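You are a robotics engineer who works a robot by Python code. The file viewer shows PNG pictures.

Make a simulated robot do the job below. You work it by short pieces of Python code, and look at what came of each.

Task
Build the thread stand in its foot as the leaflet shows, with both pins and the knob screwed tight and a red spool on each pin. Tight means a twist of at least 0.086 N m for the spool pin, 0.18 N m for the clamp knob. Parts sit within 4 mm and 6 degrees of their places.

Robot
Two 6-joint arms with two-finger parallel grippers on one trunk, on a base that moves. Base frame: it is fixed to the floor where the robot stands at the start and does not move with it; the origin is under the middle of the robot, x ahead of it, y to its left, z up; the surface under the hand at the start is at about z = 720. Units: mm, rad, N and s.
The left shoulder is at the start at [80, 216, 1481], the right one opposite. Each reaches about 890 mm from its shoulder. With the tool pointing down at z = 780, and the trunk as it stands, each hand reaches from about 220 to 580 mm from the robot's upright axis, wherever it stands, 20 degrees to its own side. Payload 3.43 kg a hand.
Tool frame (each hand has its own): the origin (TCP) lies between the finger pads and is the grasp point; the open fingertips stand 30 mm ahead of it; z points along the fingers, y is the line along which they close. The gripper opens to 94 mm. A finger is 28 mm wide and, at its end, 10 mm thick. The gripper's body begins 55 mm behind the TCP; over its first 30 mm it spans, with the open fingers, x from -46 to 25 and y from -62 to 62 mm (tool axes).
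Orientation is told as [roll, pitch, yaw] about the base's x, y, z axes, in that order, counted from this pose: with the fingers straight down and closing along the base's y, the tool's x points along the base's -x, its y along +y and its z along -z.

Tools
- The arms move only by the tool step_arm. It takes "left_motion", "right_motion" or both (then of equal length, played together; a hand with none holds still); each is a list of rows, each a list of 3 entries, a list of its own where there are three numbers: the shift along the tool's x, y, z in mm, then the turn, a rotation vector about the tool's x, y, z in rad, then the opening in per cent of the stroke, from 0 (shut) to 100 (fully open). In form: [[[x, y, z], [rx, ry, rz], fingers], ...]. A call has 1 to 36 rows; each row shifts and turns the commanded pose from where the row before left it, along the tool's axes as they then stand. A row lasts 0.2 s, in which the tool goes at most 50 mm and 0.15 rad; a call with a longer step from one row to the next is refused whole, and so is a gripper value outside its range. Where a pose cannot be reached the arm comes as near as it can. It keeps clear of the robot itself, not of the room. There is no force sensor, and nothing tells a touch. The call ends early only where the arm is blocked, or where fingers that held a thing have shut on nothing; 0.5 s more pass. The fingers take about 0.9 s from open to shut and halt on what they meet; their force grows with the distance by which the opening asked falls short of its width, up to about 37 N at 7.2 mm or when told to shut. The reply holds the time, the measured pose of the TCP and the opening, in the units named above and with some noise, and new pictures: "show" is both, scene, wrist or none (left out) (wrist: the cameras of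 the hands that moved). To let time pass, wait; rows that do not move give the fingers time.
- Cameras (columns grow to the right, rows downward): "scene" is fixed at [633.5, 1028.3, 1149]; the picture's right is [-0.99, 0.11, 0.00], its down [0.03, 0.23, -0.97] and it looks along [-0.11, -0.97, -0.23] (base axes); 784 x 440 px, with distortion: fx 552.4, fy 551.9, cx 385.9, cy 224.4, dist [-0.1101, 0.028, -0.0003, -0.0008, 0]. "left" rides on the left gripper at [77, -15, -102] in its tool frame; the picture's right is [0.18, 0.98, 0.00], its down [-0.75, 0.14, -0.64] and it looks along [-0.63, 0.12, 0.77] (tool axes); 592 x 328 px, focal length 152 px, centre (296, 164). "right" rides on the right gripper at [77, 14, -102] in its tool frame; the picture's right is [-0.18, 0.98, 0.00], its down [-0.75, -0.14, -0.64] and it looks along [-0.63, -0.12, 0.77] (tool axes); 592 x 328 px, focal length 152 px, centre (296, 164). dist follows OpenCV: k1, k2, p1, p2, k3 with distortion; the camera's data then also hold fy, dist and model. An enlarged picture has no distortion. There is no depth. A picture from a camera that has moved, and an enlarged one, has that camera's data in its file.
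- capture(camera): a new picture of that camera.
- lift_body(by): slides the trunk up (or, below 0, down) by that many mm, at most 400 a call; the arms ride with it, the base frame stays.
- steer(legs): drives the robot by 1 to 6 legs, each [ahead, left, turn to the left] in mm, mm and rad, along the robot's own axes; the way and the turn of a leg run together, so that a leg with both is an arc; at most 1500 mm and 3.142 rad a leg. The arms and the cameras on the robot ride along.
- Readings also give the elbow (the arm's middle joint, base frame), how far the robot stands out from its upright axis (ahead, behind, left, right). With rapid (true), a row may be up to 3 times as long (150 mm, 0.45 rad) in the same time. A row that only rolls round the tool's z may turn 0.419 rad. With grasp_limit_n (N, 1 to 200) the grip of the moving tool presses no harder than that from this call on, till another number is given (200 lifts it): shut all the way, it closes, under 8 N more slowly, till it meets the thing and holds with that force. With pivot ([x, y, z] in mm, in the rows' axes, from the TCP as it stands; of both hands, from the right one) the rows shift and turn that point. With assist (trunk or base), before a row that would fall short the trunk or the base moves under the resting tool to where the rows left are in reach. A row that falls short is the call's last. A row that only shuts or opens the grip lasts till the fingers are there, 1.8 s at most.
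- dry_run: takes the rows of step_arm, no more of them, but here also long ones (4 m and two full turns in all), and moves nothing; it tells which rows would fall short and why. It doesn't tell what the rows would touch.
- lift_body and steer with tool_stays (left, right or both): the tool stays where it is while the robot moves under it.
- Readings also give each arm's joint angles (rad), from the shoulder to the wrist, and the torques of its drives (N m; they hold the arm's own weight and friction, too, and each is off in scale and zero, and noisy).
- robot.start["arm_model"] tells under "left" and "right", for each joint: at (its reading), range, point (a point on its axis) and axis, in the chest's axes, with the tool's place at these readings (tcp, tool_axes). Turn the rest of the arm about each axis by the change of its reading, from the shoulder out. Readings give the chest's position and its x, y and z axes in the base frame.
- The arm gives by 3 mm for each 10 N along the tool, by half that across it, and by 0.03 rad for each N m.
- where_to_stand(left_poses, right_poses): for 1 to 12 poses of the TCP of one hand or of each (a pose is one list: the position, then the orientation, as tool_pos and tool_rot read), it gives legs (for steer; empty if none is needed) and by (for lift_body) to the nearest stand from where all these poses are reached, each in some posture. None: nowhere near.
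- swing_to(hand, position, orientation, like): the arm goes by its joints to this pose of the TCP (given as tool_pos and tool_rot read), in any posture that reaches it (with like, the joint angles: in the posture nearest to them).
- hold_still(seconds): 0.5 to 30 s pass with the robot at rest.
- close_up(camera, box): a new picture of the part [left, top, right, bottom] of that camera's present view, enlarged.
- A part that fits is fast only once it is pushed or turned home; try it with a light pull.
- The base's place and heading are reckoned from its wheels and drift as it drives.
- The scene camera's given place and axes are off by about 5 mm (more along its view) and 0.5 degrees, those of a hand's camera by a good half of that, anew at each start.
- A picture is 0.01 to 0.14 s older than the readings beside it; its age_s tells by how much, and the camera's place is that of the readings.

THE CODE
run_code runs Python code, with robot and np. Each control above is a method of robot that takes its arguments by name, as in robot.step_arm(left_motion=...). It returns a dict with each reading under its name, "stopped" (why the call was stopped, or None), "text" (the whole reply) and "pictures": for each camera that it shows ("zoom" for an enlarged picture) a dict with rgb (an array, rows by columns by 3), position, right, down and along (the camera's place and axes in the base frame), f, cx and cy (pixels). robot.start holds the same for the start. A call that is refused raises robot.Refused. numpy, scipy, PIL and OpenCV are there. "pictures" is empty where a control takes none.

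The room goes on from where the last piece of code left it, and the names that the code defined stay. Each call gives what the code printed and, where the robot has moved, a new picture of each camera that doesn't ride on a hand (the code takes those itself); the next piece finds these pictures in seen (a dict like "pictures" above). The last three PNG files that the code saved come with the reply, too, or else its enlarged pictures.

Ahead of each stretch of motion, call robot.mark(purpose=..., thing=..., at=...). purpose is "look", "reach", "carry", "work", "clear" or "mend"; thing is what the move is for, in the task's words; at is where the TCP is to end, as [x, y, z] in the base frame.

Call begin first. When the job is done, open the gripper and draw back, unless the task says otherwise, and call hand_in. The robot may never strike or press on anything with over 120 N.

Request:
begin()

```text
The code runs in /workdir/runs/start0.
time_s: 0.0
left_tool_pos: [562.9, -27.5, 1053.6]
left_tool_rot: [0.0, 0.002, -0.002]
left_gripper_width: 94.1
left_joint angles: [-0.466, 0.569, 0.0, 1.314, 0.0, -1.883, 0.466]
left_joint torques: [-0.18, 17.16, -0.71, 7.34, -0.04, -0.03, -0.14]
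left_elbow: [283.6, 116.9, 1197.2]
right_tool_pos: [333.0, -413.1, 1011.8]
right_tool_rot: [-0.001, 0.0, 0.001]
right_gripper_width: 93.8
right_joint angles: [0.661, -0.059, 0.0, 2.061, -0.002, -2.002, -0.665]
right_joint torques: [0.15, 6.26, 0.0, 9.45, 0.02, 0.02, -0.06]
right_elbow: [90.3, -225.2, 1119.6]
trunk travel left (down, up): [-813.0, 27.0]
robot x, y, heading: [-3.5, 0.4, -0.002]
stands out: [614.0, 332.0, 309.0, 474.0]
chest position: [0.1, -0.2, 1481.1]
chest axes: [[1.0, 0.0, -0.0002], [0.0, 1.0, 0.0001], [0.0002, -0.0001, 1.0]]
at 0 s; pictures: scene
```

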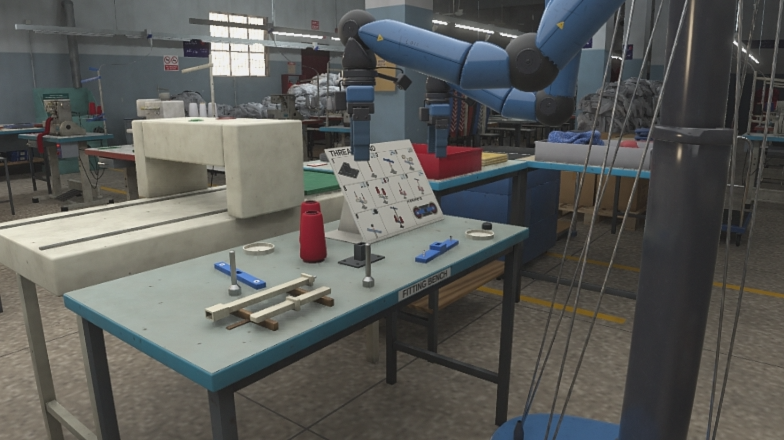

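```python
from PIL import Image
import json
def save(p,name,scale=1):
    im=Image.fromarray(np.asarray(p['rgb']).astype(np.uint8))
    if scale!=1: im=im.resize((int(im.width*scale),int(im.height*scale)),Image.LANCZOS)
    im.save(name)
print({k:(v if k not in('pictures',) else list(v)) for k,v in robot.start.items()})
r=robot.close_up(camera='scene',box=[315,130,455,250]); save(r['pictures']['zoom'],'a.png')
print({k:v for k,v in r['pictures']['zoom'].items() if k!='rgb'}, r['pictures']['zoom']['rgb'].shape)
r=robot.capture(camera='left'); save(r['pictures']['left'],'b.png',2);L0=r['pictures']['left']
r=robot.capture(camera='right'); save(r['pictures']['right'],'c.png',2);R0=r['pictures']['right']
print({k:v for k,v in R0.items() if k!='rgb'})
```

```text
{'stopped': None, 'text': 'time_s: 0.0\nleft_tool_pos: [562.9, -27.5, 1053.6]\nleft_tool_rot: [0.0, 0.002, -0.002]\nleft_gripper_width: 94.1\nleft_joint angles: [-0.466, 0.569, 0.0, 1.314, 0.0, -1.883, 0.466]\nleft_joint torques: [-0.18, 17.16, -0.71, 7.34, -0.04, -0.03, -0.14]\nleft_elbow: [283.6, 116.9, 1197.2]\nright_tool_pos: [333.0, -413.1, 1011.8]\nright_tool_rot: [-0.001, 0.0, 0.001]\nright_gripper_width: 93.8\nright_joint angles: [0.661, -0.059, 0.0, 2.061, -0.002, -2.002, -0.665]\nright_joint torques: [0.15, 6.26, 0.0, 9.45, 0.02, 0.02, -0.06]\nright_elbow: [90.3, -225.2, 1119.6]\ntrunk travel left (down, up): [-813.0, 27.0]\nrobot x, y, heading: [-3.5, 0.4, -0.002]\nstands out: [614.0, 332.0, 309.0, 474.0]\nchest position: [0.1, -0.2, 1481.1]\nchest axes: [[1.0, 0.0, -0.0002], [0.0, 1.0, 0.0001], [0.0002, -0.0001, 1.0]]', 'time_s': 0.0, 'left_tool_pos': [562.9, -27.5, 1053.6], 'left_tool_rot': [0.0, 0.002, -0.002], 'left_gripper_width': 94.1, 'left_joint angles': [-0.466, 0.569, 0.0, 1.314, 0.0, -1.883, 0.466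], 'left_joint torques': [-0.18, 17.16, -0.71, 7.34, -0.04, -0.03, -0.14], 'left_elbow': [283.6, 116.9, 1197.2], 'right_tool_pos': [333.0, -413.1, 1011.8], 'right_tool_rot': [-0.001, 0.0, 0.001], 'right_gripper_width': 93.8, 'right_joint angles': [0.661, -0.059, 0.0, 2.061, -0.002, -2.002, -0.665], 'right_joint torques': [0.15, 6.26, 0.0, 9.45, 0.02, 0.02, -0.06], 'right_elbow': [90.3, -225.2, 1119.6], 'trunk travel left (down, up)': [-813.0, 27.0], 'robot x, y, heading': [-3.5, 0.4, -0.002], 'stands out': [614.0, 332.0, 309.0, 474.0], 'chest position': [0.1, -0.2, 1481.1], 'chest axes': [[1.0, 0.0, -0.0002], [0.0, 1.0, 0.0001], [0.0002, -0.0001, 1.0]], 'pictures': ['scene', 'right', 'left'], 'arm_model': {'left': {'at': [-0.4667, 0.5688, 0.0, 1.31423, -0.00035, -1.88304, 0.46548], 'range': [[-1.8675, 1.8675], [-1.15192, 2.16421], [0.0, 0.0], [0.03491, 2.56563], [-2.86234, 2.86234], [-2.00713, 2.00713], [-3.00197, 3.00197]], 'point': [[79.7, 215.8, 102.1], [79.7, 215.8, 0.2], [132.0, 189.4, -91.4], [282.0, 113.9, -285.2], [378.5, 65.2, -289.2], [562.0, -27.2, -222.8], [562.0, -27.2, -292.8]], 'axis': [[-0.0002, 0.0001, 1.0], [-0.4499, -0.8931, 0.0], [0.0, 0.0, 0.0], [-0.4499, -0.8931, 0.0], [-0.8498, 0.4281, -0.3075], [-0.4498, -0.8931, -0.0003], [-0.0005, -0.0001, 1.0]], 'slides': [False, False, False, False, False, False, False], 'tcp': [562.1, -27.2, -427.8], 'tool_axes': [[-1.0, 0.0011, -0.0005], [0.0011, 1.0, 0.0001], [0.0005, 0.0001, -1.0]]}, 'right': {'at': [0.66235, -0.05952, 0.0, 2.06211, -0.00105, -2.00137, -0.66497], 'range': [[-1.8675, 1.8675], [-1.15192, 2.16421], [0.0, 0.0], [0.03491, 2.56563], [-2.86234, 2.86234], [-2.00713, 2.00713], [-3.00197, 3.00197]], 'point': [[79.7, -215.5, 102.1], [79.7, -215.5, 0.2], [74.6, -211.5, -108.3], [91.9, -225.0, -363.8],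 [176.9, -291.3, -354.8], [331.5, -411.9, -264.4], [331.6, -412.0, -334.4]], 'axis': [[0.0002, -0.0001, -1.0], [-0.6149, -0.7886, -0.0001], [0.0, 0.0, 0.0], [-0.6149, -0.7886, -0.0001], [0.7161, -0.5584, 0.4187], [-0.6153, -0.7883, 0.001], [0.0006, -0.0017, -1.0]], 'slides': [False, False, False, False, False, False, False], 'tcp': [331.7, -412.2, -469.4], 'tool_axes': [[-1.0, -0.0023, -0.0006], [-0.0023, 1.0, -0.0017], [0.0006, -0.0017, -1.0]]}}}
{'position': array([ 633.5, 1028.3, 1149. ]), 'right': array([-0.9935,  0.1137,  0.    ]), 'down': array([ 0.0261,  0.2278, -0.9734]), 'along': array([-0.1107, -0.967 , -0.2293]), 'f': 2029.5, 'cx': 395.0, 'cy': 348.9, 'age_s': 0.024} (443, 784, 3)
{'position': array([ 254.8, -396.6, 1114.4]), 'right': array([ 0.18  ,  0.9836, -0.0019]), 'down': array([ 0.7543, -0.1369,  0.6422]), 'along': array([ 0.6314, -0.1169, -0.7666]), 'f': 152.3, 'cx': 296.0, 'cy': 164.0, 'age_s': 0.037}
at 0 s; pictures: a.png, b.png, c.png
```

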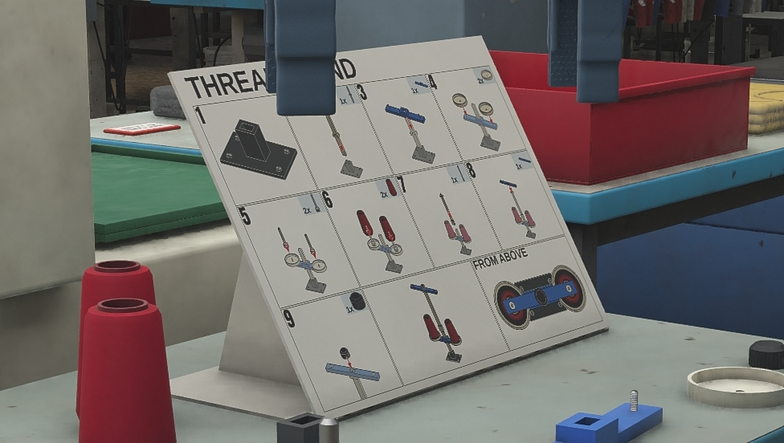

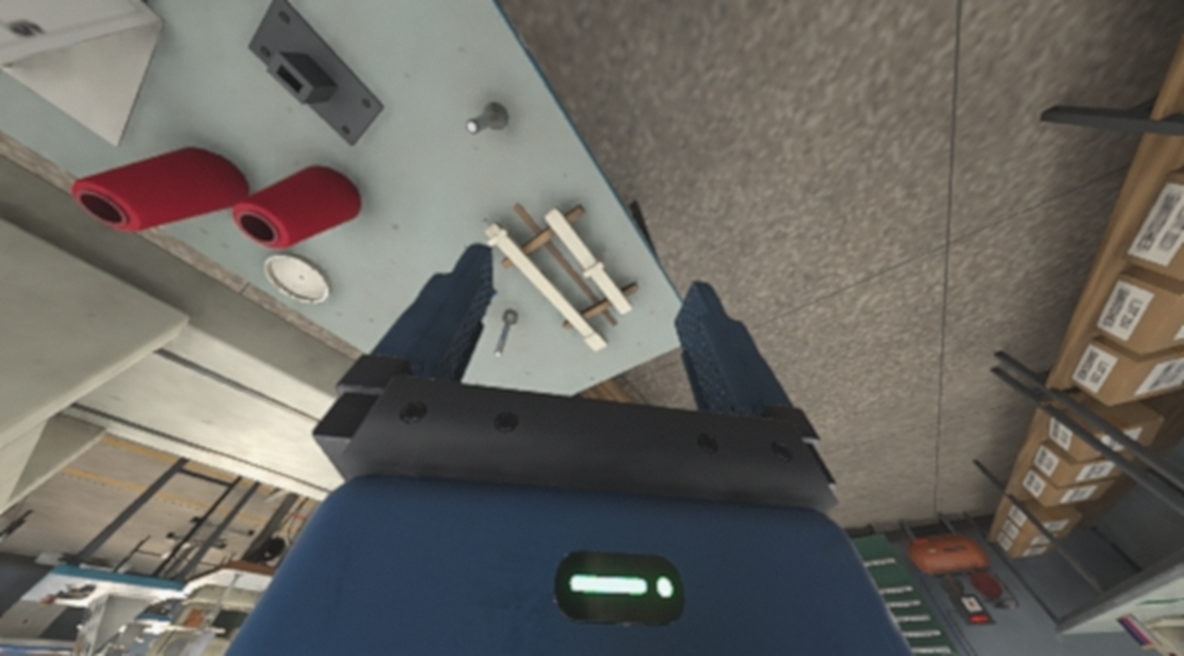

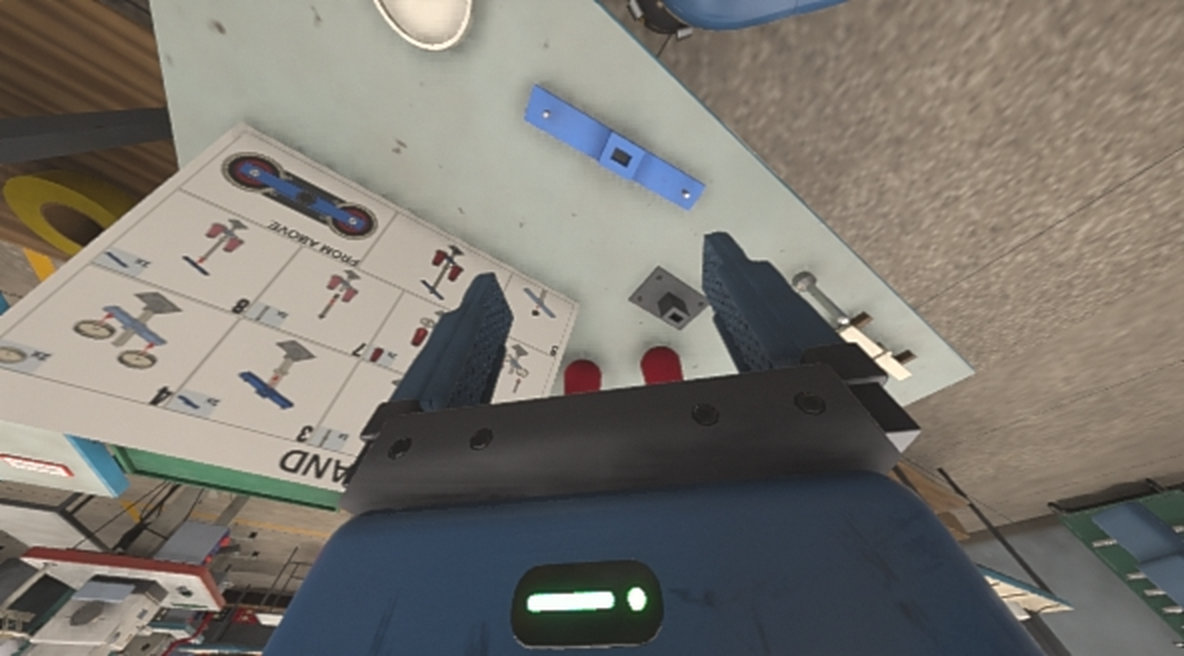

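```python
def zoom(cam,box,name=None):
    r=robot.close_up(camera=cam,box=list(box)); p=r['pictures']['zoom']
    if name: save(p,name)
    return p
zoom('scene',[325,145,385,185],'a.png')
zoom('scene',[370,140,430,180],'b.png')
zoom('scene',[335,175,395,215],'c.png')
```

```text
at 0 s; pictures: a.png, b.png, c.png
```

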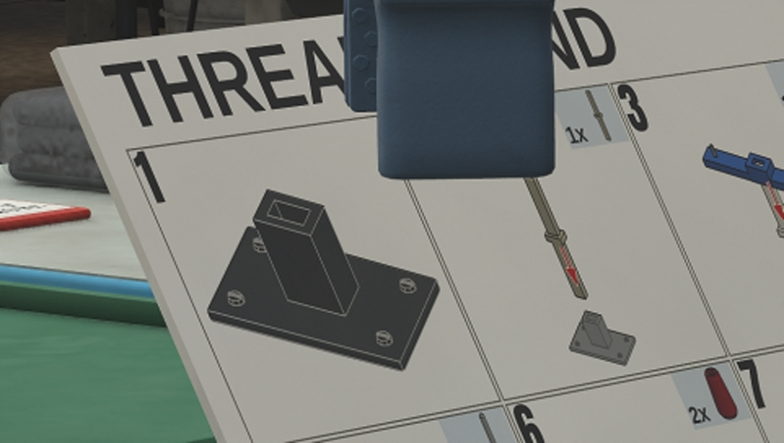

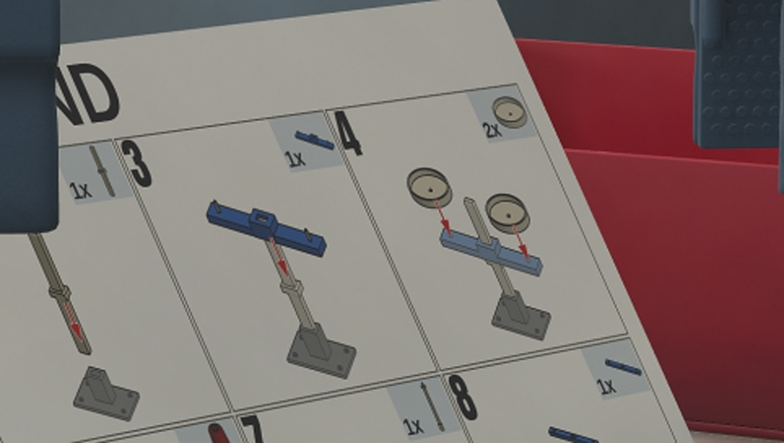

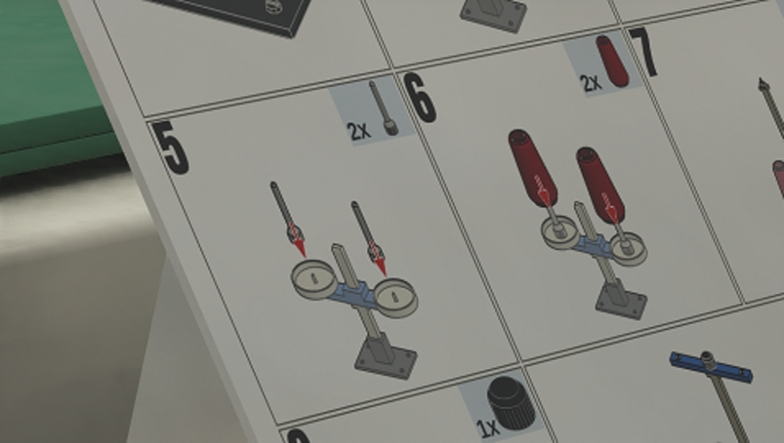

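```python
zoom('scene',[380,170,440,210],'a.png')
zoom('scene',[350,200,410,243],'b.png')
zoom('scene',[395,193,450,228],'c.png')
```

```text
at 0 s; pictures: a.png, b.png, c.png
```

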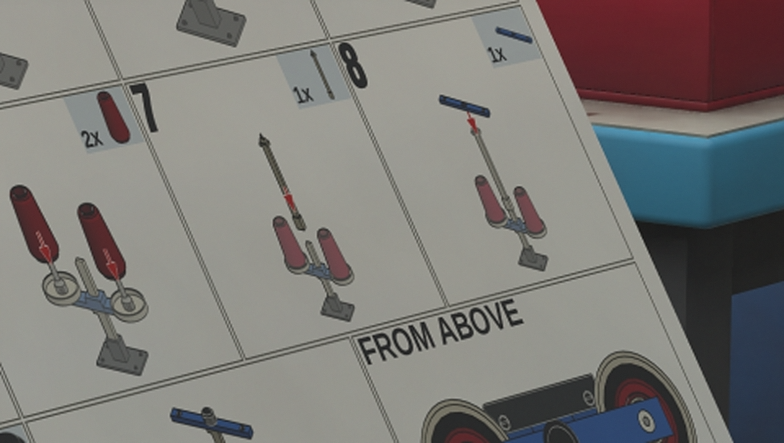

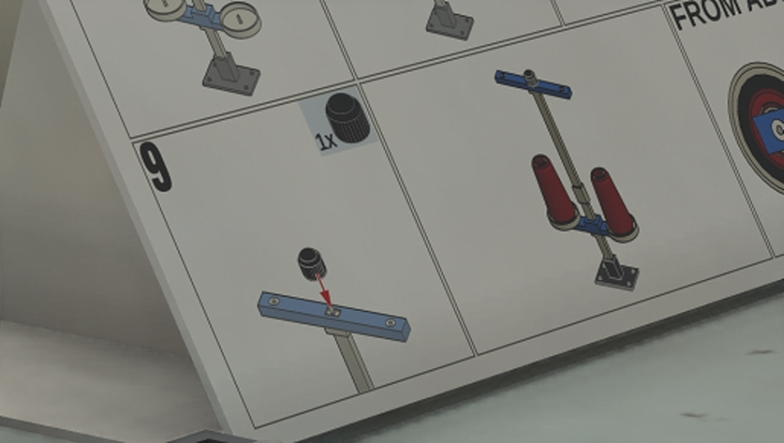

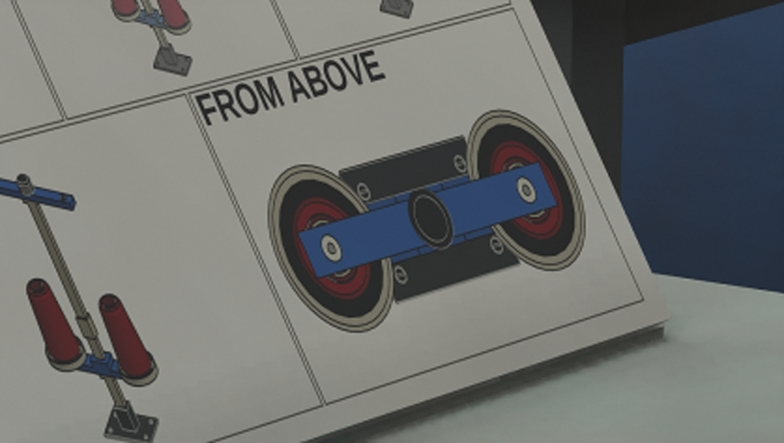

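```python
Z1=zoom('scene',[195,235,345,335],'a.png')
Z2=zoom('scene',[280,195,410,295],'b.png')
Z3=zoom('scene',[400,205,520,275],'c.png')
```

```text
at 0 s; pictures: a.png, b.png, c.png
```

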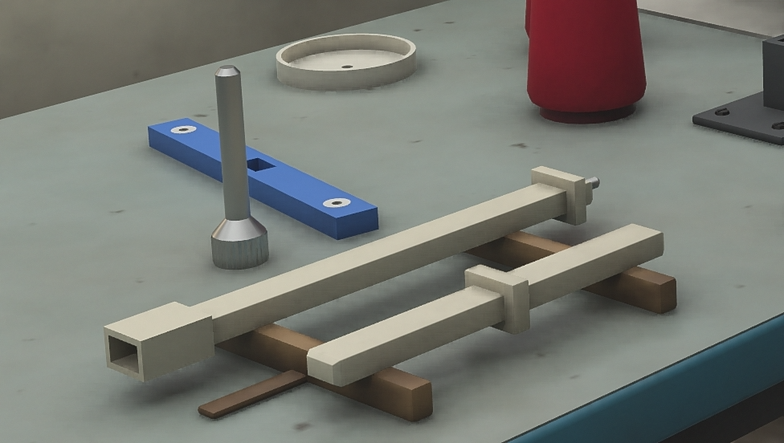

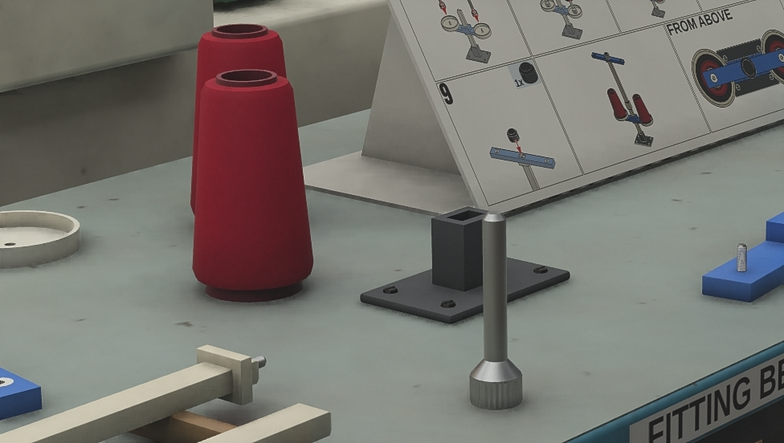

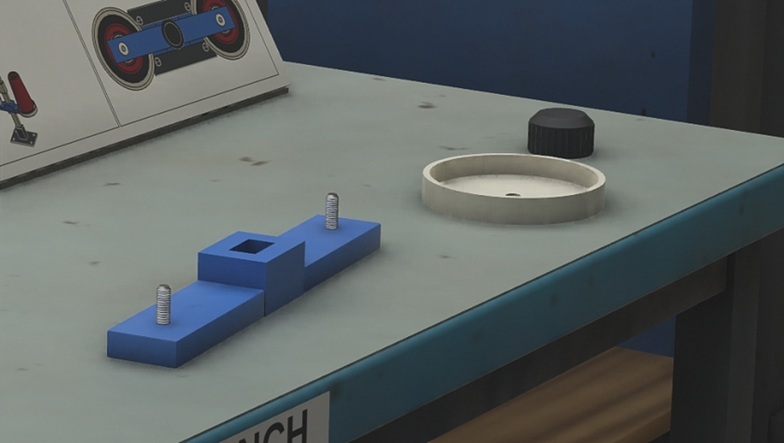

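```python
zoom('scene',[362,143,388,181],'a.png')
zoom('scene',[245,280,335,325],'b.png')
zoom('left',[235,95,335,185],'c.png')
```

```text
at 0 s; pictures: a.png, b.png, c.png
```

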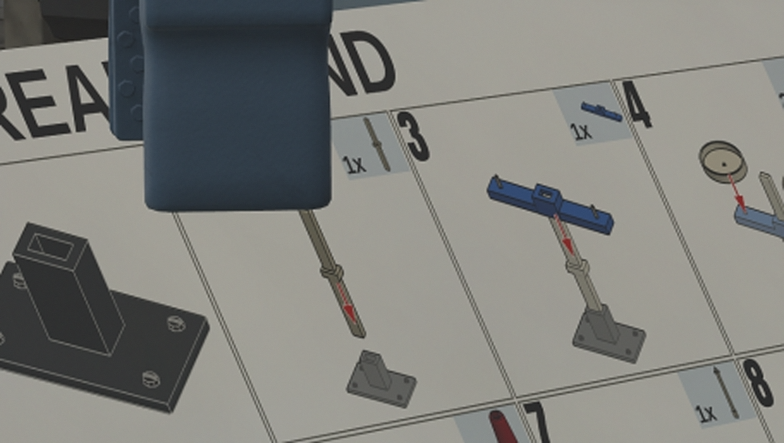

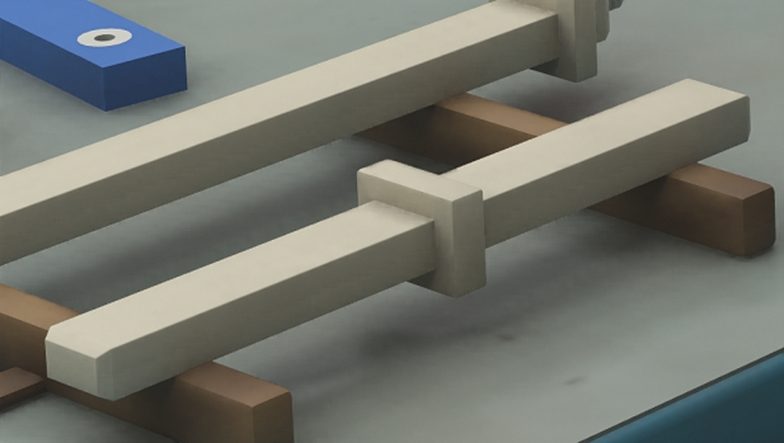

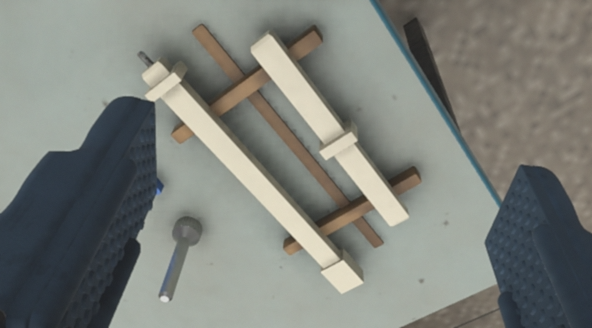

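```python
import cv2
from scipy.spatial.transform import Rotation as Rot
np.set_printoptions(precision=2,suppress=True,linewidth=160)
def ray(p,u,v):
    if p.get('dist') is not None:
        K=np.array([[p['f'],0,p['cx']],[0,p.get('fy',p['f']),p['cy']],[0,0,1]])
        x,y=cv2.undistortPoints(np.array([[[u,v]]],float),K,np.array(p['dist'],float))[0,0]
    else: x,y=(u-p['cx'])/p['f'],(v-p['cy'])/p['f']
    d=np.array(p['along'])+x*np.array(p['right'])+y*np.array(p['down'])
    return np.array(p['position'],float),d/np.linalg.norm(d)
def onz(p,u,v,z):
    o,d=ray(p,u,v); return o+d*(z-o[2])/d[2]
def proj(p,X):
    X=np.atleast_2d(np.asarray(X,float))-p['position']
    M=np.array([p['right'],p['down'],p['along']]).T
    c=np.linalg.solve(M,X.T).T
    out=np.c_[p['cx']+p['f']*c[:,0]/c[:,2],p['cy']+p['f']*c[:,1]/c[:,2]]
    return out[0] if len(out)==1 else out
def tri(*obs):
    A=np.zeros((3,3));b=np.zeros(3);rs=[]
    for p,u,v in obs:
        o,d=ray(p,u,v);M=np.eye(3)-np.outer(d,d);A+=M;b+=M@o;rs.append((o,M))
    X=np.linalg.solve(A,b)
    return X,[round(float(np.linalg.norm(M@(X-o))),2) for o,M in rs]
ZLf=zoom('left',[110,0,210,80]); save(ZLf,'a.png',2)
ZRf=zoom('right',[305,125,365,170]); save(ZRf,'b.png',2)
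ZSf=zoom('scene',[330,235,395,272]); save(ZSf,'c.png',1.5)
for z in (ZLf,ZRf,ZSf): print({k:v for k,v in z.items() if k!='rgb'},z['rgb'].shape)
```

```text
{'position': array([ 485.4,  -41.2, 1154.7]), 'right': array([-0.18,  0.98,  0.  ]), 'down': array([0.75, 0.14, 0.64]), 'along': array([ 0.63,  0.12, -0.77]), 'f': 624.4, 'cx': 853.6, 'cy': 672.4, 'age_s': 0.034} (328, 592, 3)
{'position': array([ 254.8, -396.6, 1114.4]), 'right': array([ 0.18,  0.98, -0.  ]), 'down': array([ 0.75, -0.14,  0.64]), 'along': array([ 0.63, -0.12, -0.77]), 'f': 1110.1, 'cx': 11.7, 'cy': 284.3, 'age_s': 0.037} (328, 592, 3)
{'position': array([ 633.5, 1028.3, 1149. ]), 'right': array([-0.99,  0.11,  0.  ]), 'down': array([ 0.03,  0.23, -0.97]), 'along': array([-0.11, -0.97, -0.23]), 'f': 6593.5, 'cx': 671.4, 'cy': -126.3, 'age_s': 0.024} (443, 784, 3)
at 0 s; pictures: a.png, b.png, c.png
```

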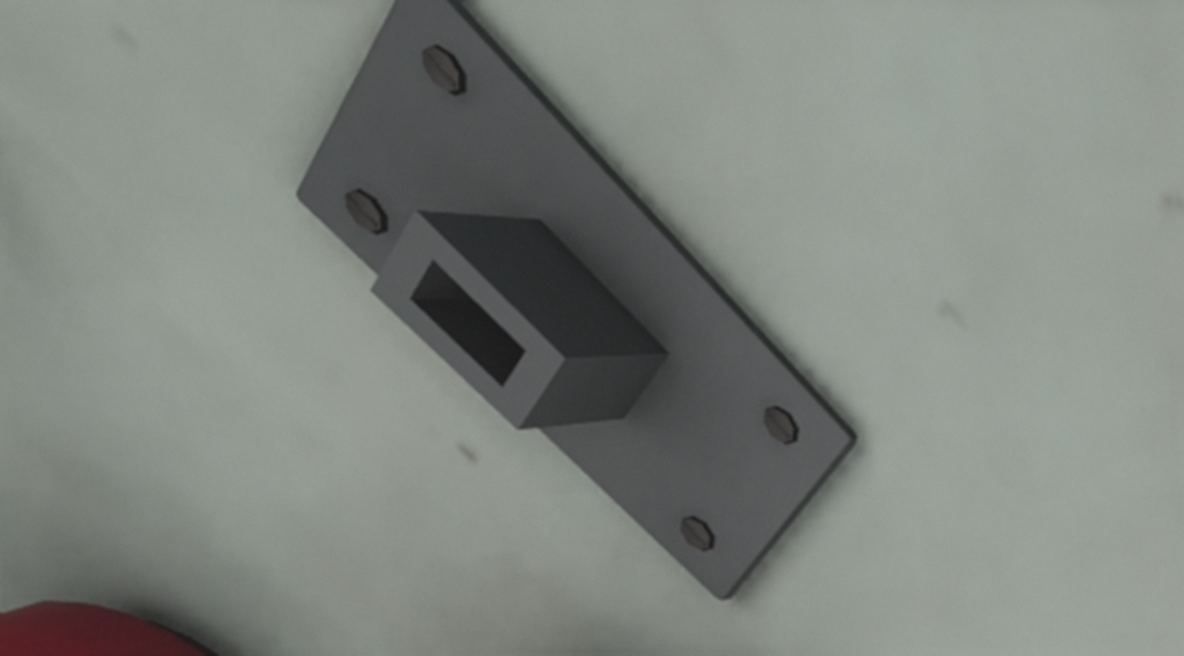

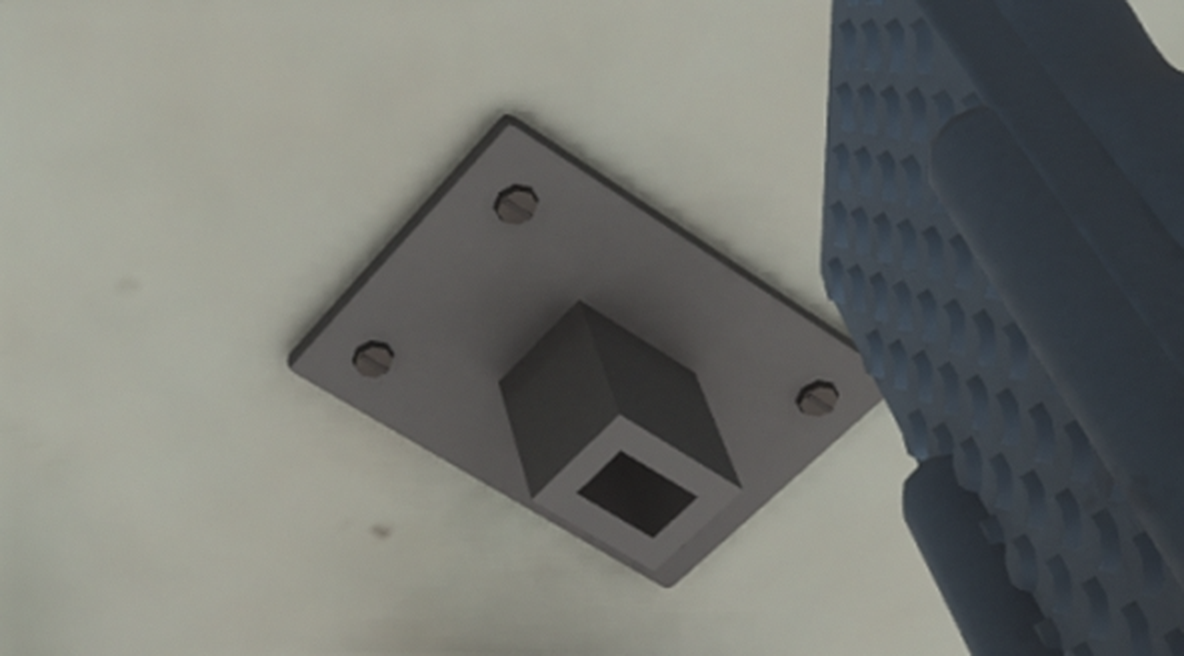

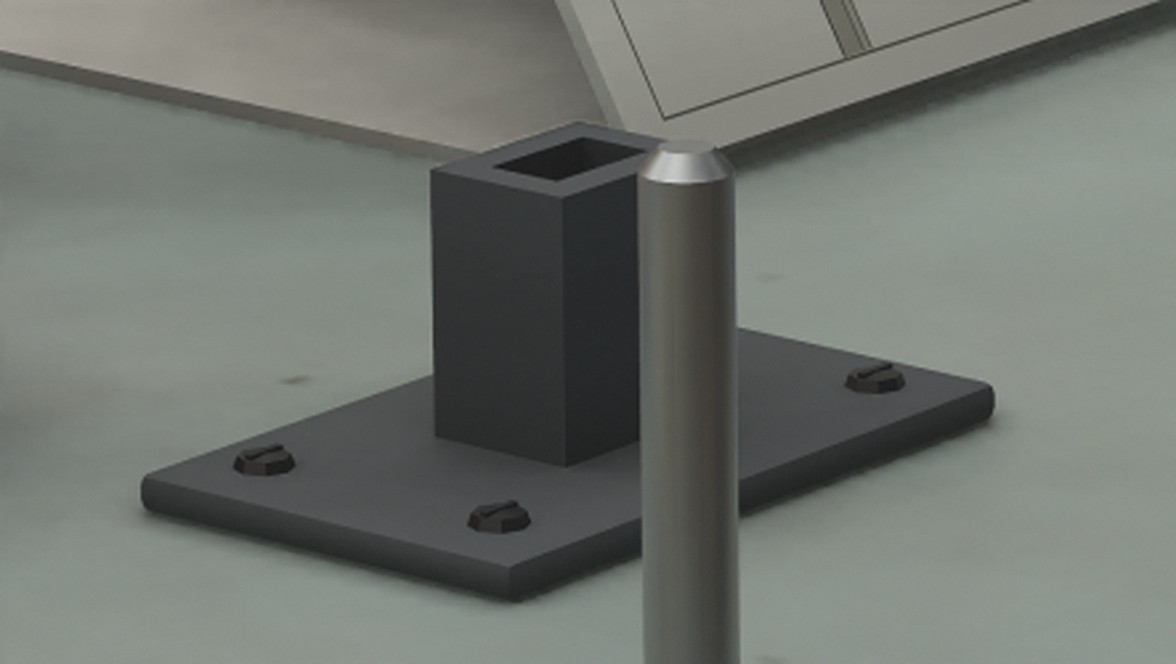

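```python
Lp=np.array([(418,210),(566,358),(521,429),(371,290)])/2
Rp=np.array([(620,414),(742,488),(655,571),(532,498)])/2
Sp=np.array([(700,150),(562,197),(431,171),(578,122)])/1.5
for z in (760,770):
  for p,P in ((ZLf,Lp),(ZRf,Rp),(ZSf,Sp)):
    print(z,[onz(p,*q,z)[:2].round(1).tolist() for q in P])
for i in range(4):
    print(tri((ZLf,*Lp[i]),(ZRf,*Rp[i])), tri((ZLf,*Lp[i]),(ZRf,*Rp[i]),(ZSf,*Sp[i])))
Li=np.array([(433,261),(525,350),(503,386),(411,298)])/2
Ri=np.array([(620,451),(697,497),(654,538),(577,492)])/2
for i in range(4): print(tri((ZLf,*Li[i]),(ZRf,*Ri[i])))
# screws
print(tri((ZLf,443/2,70/2),(ZRf,516/2,206/2)),tri((ZLf,443/2,70/2),(ZRf,516/2,206/2),(ZSf,875/1.5,372/1.5)))
print(tri((ZLf,779/2,425/2),(ZRf,818/2,400/2)),tri((ZLf,779/2,425/2),(ZRf,818/2,400/2),(ZSf,499/1.5,510/1.5)))
```

```text
760 [[524.3, -340.5], [547.6, -317.2], [565.2, -334.1], [542.1, -358.4]]
760 [[528.6, -328.1], [551.7, -304.1], [570.8, -321.3], [546.7, -345.8]]
760 [[516.6, -397.2], [539.0, -373.3], [557.3, -389.9], [533.6, -415.4]]
770 [[523.3, -332.9], [546.0, -310.2], [563.2, -326.7], [540.7, -350.3]]
770 [[520.9, -330.0], [543.3, -306.7], [561.9, -323.5], [538.5, -347.3]]
770 [[519.6, -360.6], [541.4, -337.3], [559.2, -353.5], [536.1, -378.3]]
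(array([ 521.97, -330.87,  770.87]), [1.61, 1.61]) (array([ 521.09, -330.42,  775.29]), [2.12, 3.4, 2.98])
(array([ 544.34, -307.73,  771.28]), [1.87, 1.87]) (array([ 543.  , -307.37,  775.62]), [2.39, 3.36, 2.6])
(array([ 561.84, -324.31,  771.68]), [1.25, 1.25]) (array([ 560.48, -323.86,  775.65]), [2.01, 2.73, 2.41])
(array([ 539.35, -348.09,  771.04]), [1.54, 1.54]) (array([ 537.93, -347.41,  775.55]), [2.39, 3.11, 2.69])
(array([ 530.82, -331.1 ,  771.25]), [1.79, 1.79])
(array([ 544.48, -316.46,  771.83]), [1.78, 1.78])
(array([ 553.14, -324.67,  771.95]), [1.51, 1.51])
(array([ 539.2 , -339.39,  771.28]), [1.53, 1.53])
(array([ 497.33, -343.15,  731.57]), [1.84, 1.84]) (array([ 495.72, -342.32,  737.74]), [3.32, 3.54, 2.98])
(array([ 555.12, -282.82,  733.49]), [2.1, 2.1]) (array([ 553.78, -282.64,  738.01]), [2.43, 3.51, 2.4])
at 0 s; pictures: none, as the robot has not moved
```

```python
S0=robot.start['pictures']['scene']
print({k:v for k,v in S0.items() if k!='rgb'})
T=724
for n,(u,v) in dict(c1=(65,295),c2=(213,376),c3=(528,228)).items(): print(n,onz(S0,u,v,T))
for n,(p,u,v,z) in dict(pinA=(Z1,240,258,T),dishA=(Z1,346,68,T+3),guide1=(Z1,183,129,T+12),guide2=(Z1,337,203,T+12),spoolA=(Z1,587,110,T),
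   up_sock=(Z1,125,355,T+25),up_tip=(Z1,598,182,T+25),low_a=(Z1,321,368,T+25),low_b=(Z1,648,240,T+25),
   pinB=(Z2,496,398,T),arm1=(Z3,163,322,T+12),arm2=(Z3,332,228,T+12),dishB=(Z3,513,196,T+3),knob=(Z3,561,150,T),
   leaf1=(Z2,492,216,T),leaf2=(Z3,288,92,T)).items():
    print(n,onz(p,u,v,z))
for n,(p,u,v,z) in dict(pinA=(L0,510,317,T),dishA=(L0,298,277,T),spoolA=(L0,325,195,T),spoolB=(L0,205,180,T),pinB=(L0,497,115,T),low_a=(L0,626,308,T+25),low_b=(L0,552,212,T+25),up_sock=(L0,600,347,T+25),up_tip=(L0,487,220,T+25),arm1=(R0,546,113,T+12),arm2=(R0,686,192,T+12),e1=(R0,600,0,T),e2=(R0,974,372,T),e3=(L0,497,0,T),e4=(L0,678,295,T)).items():
    print(n,onz(p,u/2,v/2,z-3))
```

```text
{'position': array([ 633.5, 1028.3, 1149. ]), 'right': array([-0.99,  0.11,  0.  ]), 'down': array([ 0.03,  0.23, -0.97]), 'along': array([-0.11, -0.97, -0.23]), 'f': 552.4, 'cx': 385.9, 'cy': 224.4, 'fy': 551.9, 'dist': array([-0.11,  0.03, -0.  , -0.  ,  0.  ]), 'model': 'radial', 'age_s': 0.024}
c1 [1216.15 -162.7   724.  ]
c2 [814.16 232.6  724.  ]
c3 [ -30.24 -659.34  724.  ]
pinA [ 834.53 -140.45  724.  ]
dishA [ 818.57 -476.6   727.  ]
guide1 [ 893.4  -325.84  736.  ]
guide2 [ 791.1  -184.92  736.  ]
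spoolA [ 664.82 -376.71  724.  ]
up_sock [853.37  42.53 749.  ]
up_tip [ 655.61 -164.94  749.  ]
low_a [768.9  66.2 749. ]
low_b [630.87 -74.55 749.  ]
pinB [ 537.14 -166.1   724.  ]
arm1 [ 376.01 -341.24  736.  ]
arm2 [ 271.37 -481.87  736.  ]
dishB [ 162.18 -563.79  727.  ]
knob [ 107.67 -665.09  724.  ]
leaf1 [ 510.03 -523.44  724.  ]
leaf2 [ 218.68 -814.62  724.  ]
pinA [ 843.34 -124.84  721.  ]
dishA [ 822.4  -464.94  721.  ]
spoolA [ 676.14 -374.56  721.  ]
spoolB [ 684.4  -523.08  721.  ]
pinB [ 542.42 -143.47  721.  ]
low_a [768.63  68.87 746.  ]
low_b [633.78 -67.4  746.  ]
up_sock [863.64  44.13 746.  ]
up_tip [ 660.37 -152.54  746.  ]
arm1 [ 277.25 -449.39  733.  ]
arm2 [ 381.52 -306.94  733.  ]
e1 [ 207.29 -381.4   721.  ]
e2 [816.84 241.52 721.  ]
e3 [ 448.23 -142.11  721.  ]
e4 [743.35 155.76 721.  ]
at 0 s; pictures: none, as the robot has not moved
```

```python
G1=zoom('scene',[300,5,460,165]); save(G1,'a.png',1.5)
G2=zoom('scene',[335,85,390,165]); save(G2,'b.png',1.5)
G3=zoom('scene',[380,200,784,440]); save(G3,'c.png',1.5)
```

```text
at 0 s; pictures: a.png, b.png, c.png
```

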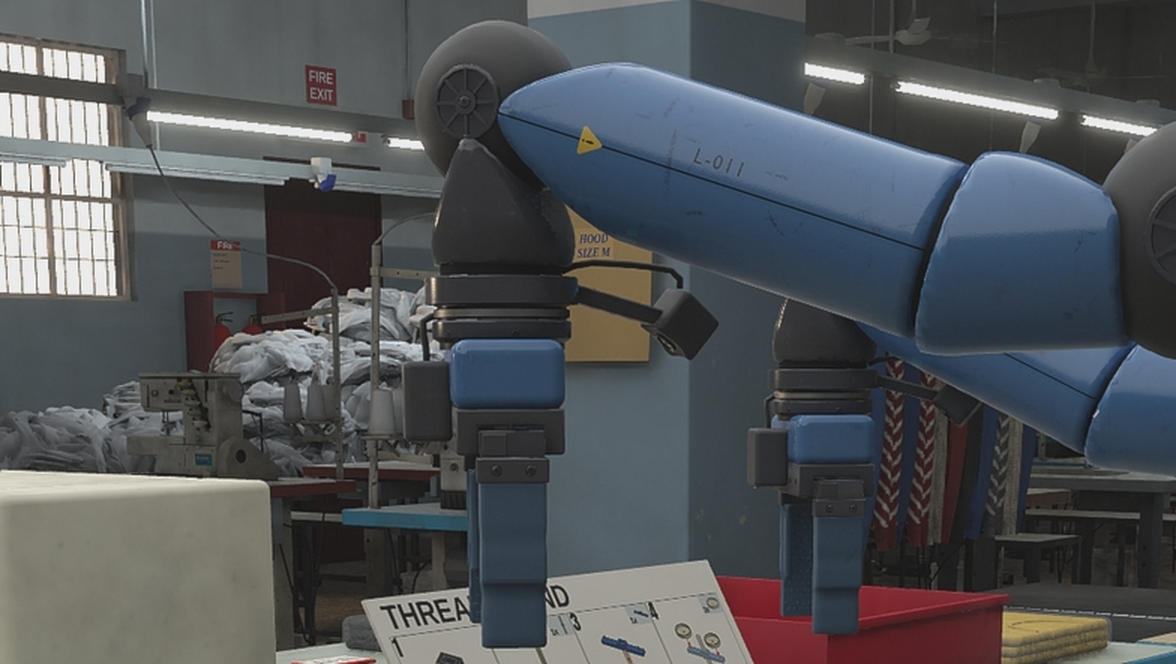

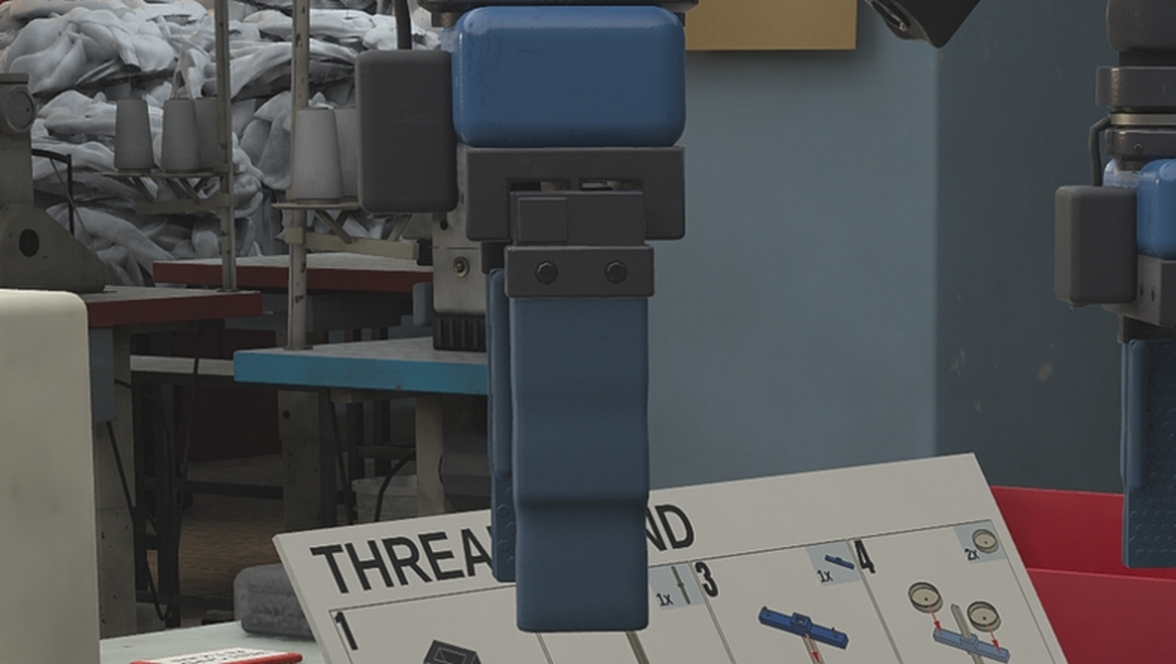

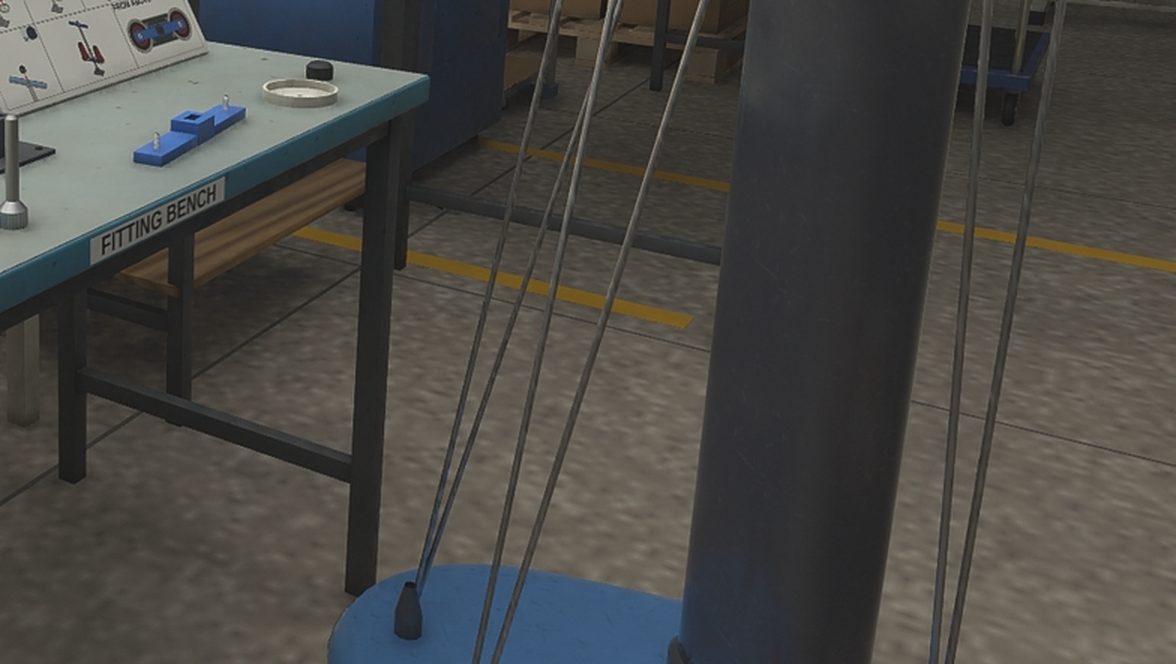

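```python
np.set_printoptions(precision=4)
for i in range(4):
    r=robot.capture(camera='left');p=r['pictures']['left']
    print(p['position'],p['right'],p['along'],{k:v for k,v in r.items() if k not in('pictures','text')})
print(r['text'])
r=robot.capture(camera='right');p=r['pictures']['right'];print(p['position'],p['right'],p['down'],p['along'])
print([m for m in dir(robot) if not m.startswith('_')])
```

```text
[ 485.4  -41.2 1154.7] [-0.1821  0.9833  0.0007] [ 0.6306  0.1173 -0.7671] {'stopped': None, 'taken': ''}
[ 485.4  -41.2 1154.7] [-0.1821  0.9833  0.0007] [ 0.6306  0.1173 -0.7671] {'stopped': None, 'taken': ''}
[ 485.4  -41.2 1154.7] [-0.1821  0.9833  0.0007] [ 0.6306  0.1173 -0.7671] {'stopped': None, 'taken': ''}
[ 485.4  -41.2 1154.7] [-0.1821  0.9833  0.0007] [ 0.6306  0.1173 -0.7671] {'stopped': None, 'taken': ''}
taken
[ 254.8 -396.6 1114.4] [ 0.18    0.9836 -0.0019] [ 0.7543 -0.1369  0.6422] [ 0.6314 -0.1169 -0.7666]
['Refused', 'start']
at 0 s; pictures: none, as the robot has not moved
```

```python
np.set_printoptions(precision=2)
def zc(cam,cu,cv_,k=6,name=None,s=None):
    W,H=(784,440) if cam=='scene' else (592,328)
    w,h=W/k/2,H/k/2
    cu=min(max(cu,w),W-w);cv_=min(max(cv_,h),H-h)
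    p=zoom(cam,[cu-w,cv_-h,cu+w,cv_+h]);p['cam']=cam;p['s']=s or (1.5 if cam=='scene' else 2);p['rd']=RD;p['st']=ST
    if name: save(p,name,p['s'])
    return p
RD=robot.start;ST=0
for p,c,s in((ZLf,'left',2),(ZRf,'right',2),(ZSf,'scene',1.5),(G2,'scene',1.5),(G1,'scene',1.5),(Z1,'scene',1),(Z2,'scene',1),(Z3,'scene',1),(L0,'left',2),(R0,'right',2)): p.update(cam=c,s=s,rd=RD,st=0)
Sp1=zc('scene',269,300,5.7,'a.png')
Lp1=zc('left',280,138,4,'b.png')
Rp1=zc('right',440,163,5,'c.png')
```

```text
at 0 s; pictures: a.png, b.png, c.png
```

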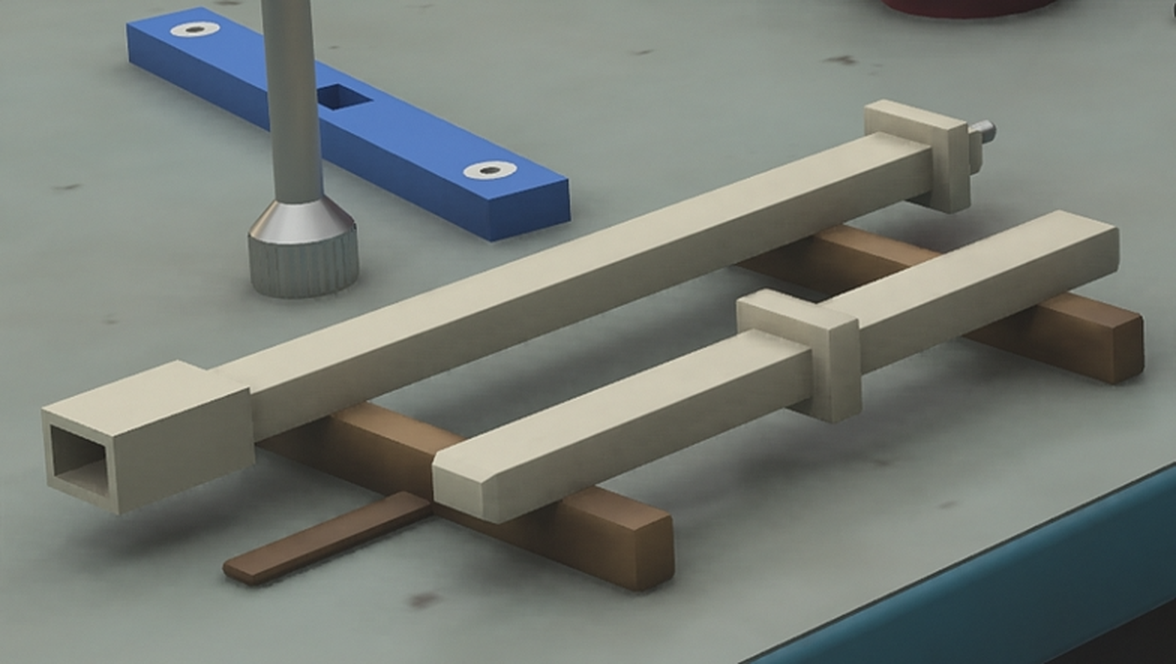

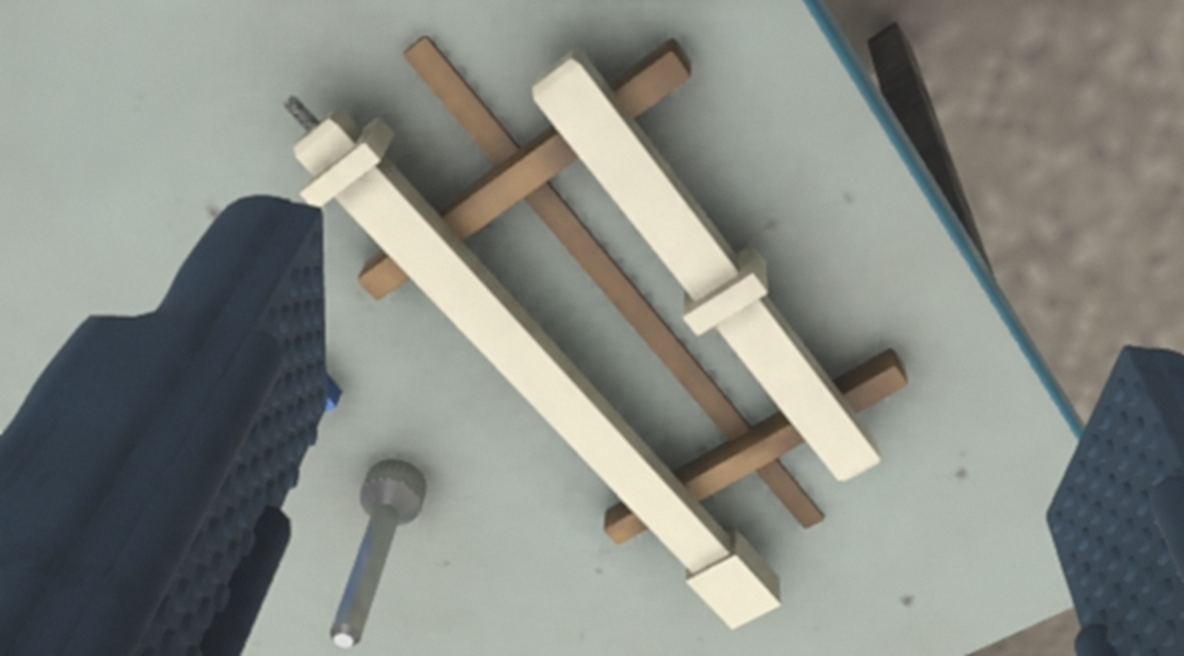

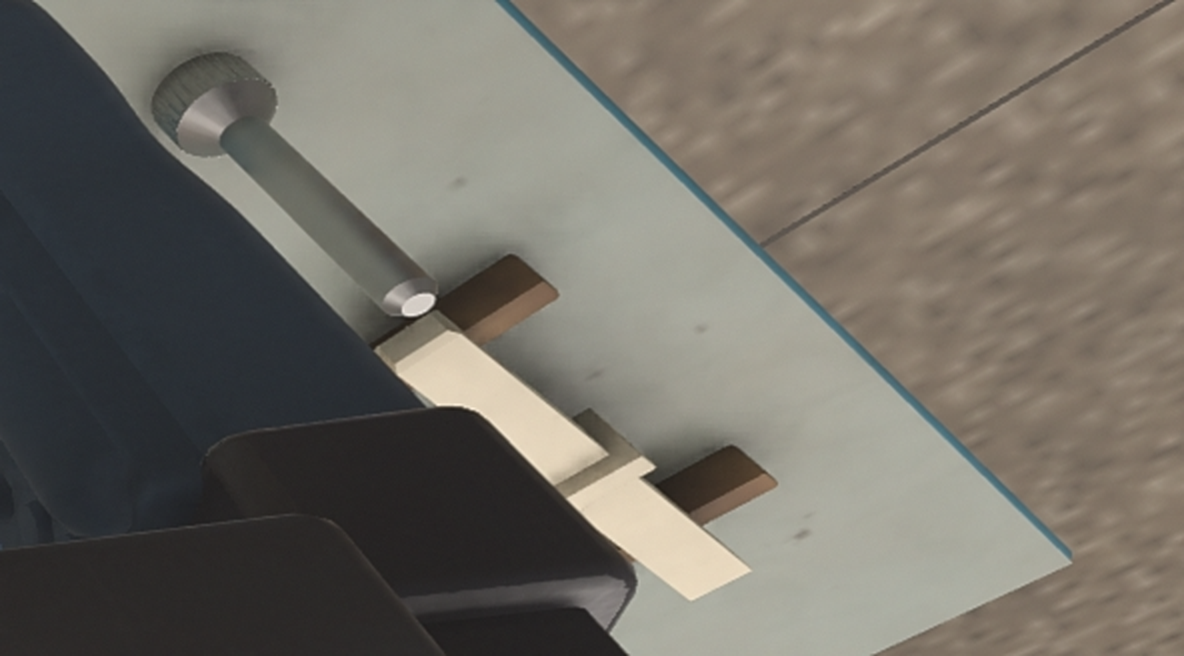

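```python
Sa1=zc('scene',455,238,7,'a.png')
Ra1=zc('right',307,73,4.6,'b.png')
Rd1=zc('right',170,35,4.6,'c.png')
```

```text
at 0 s; pictures: a.png, b.png, c.png
```

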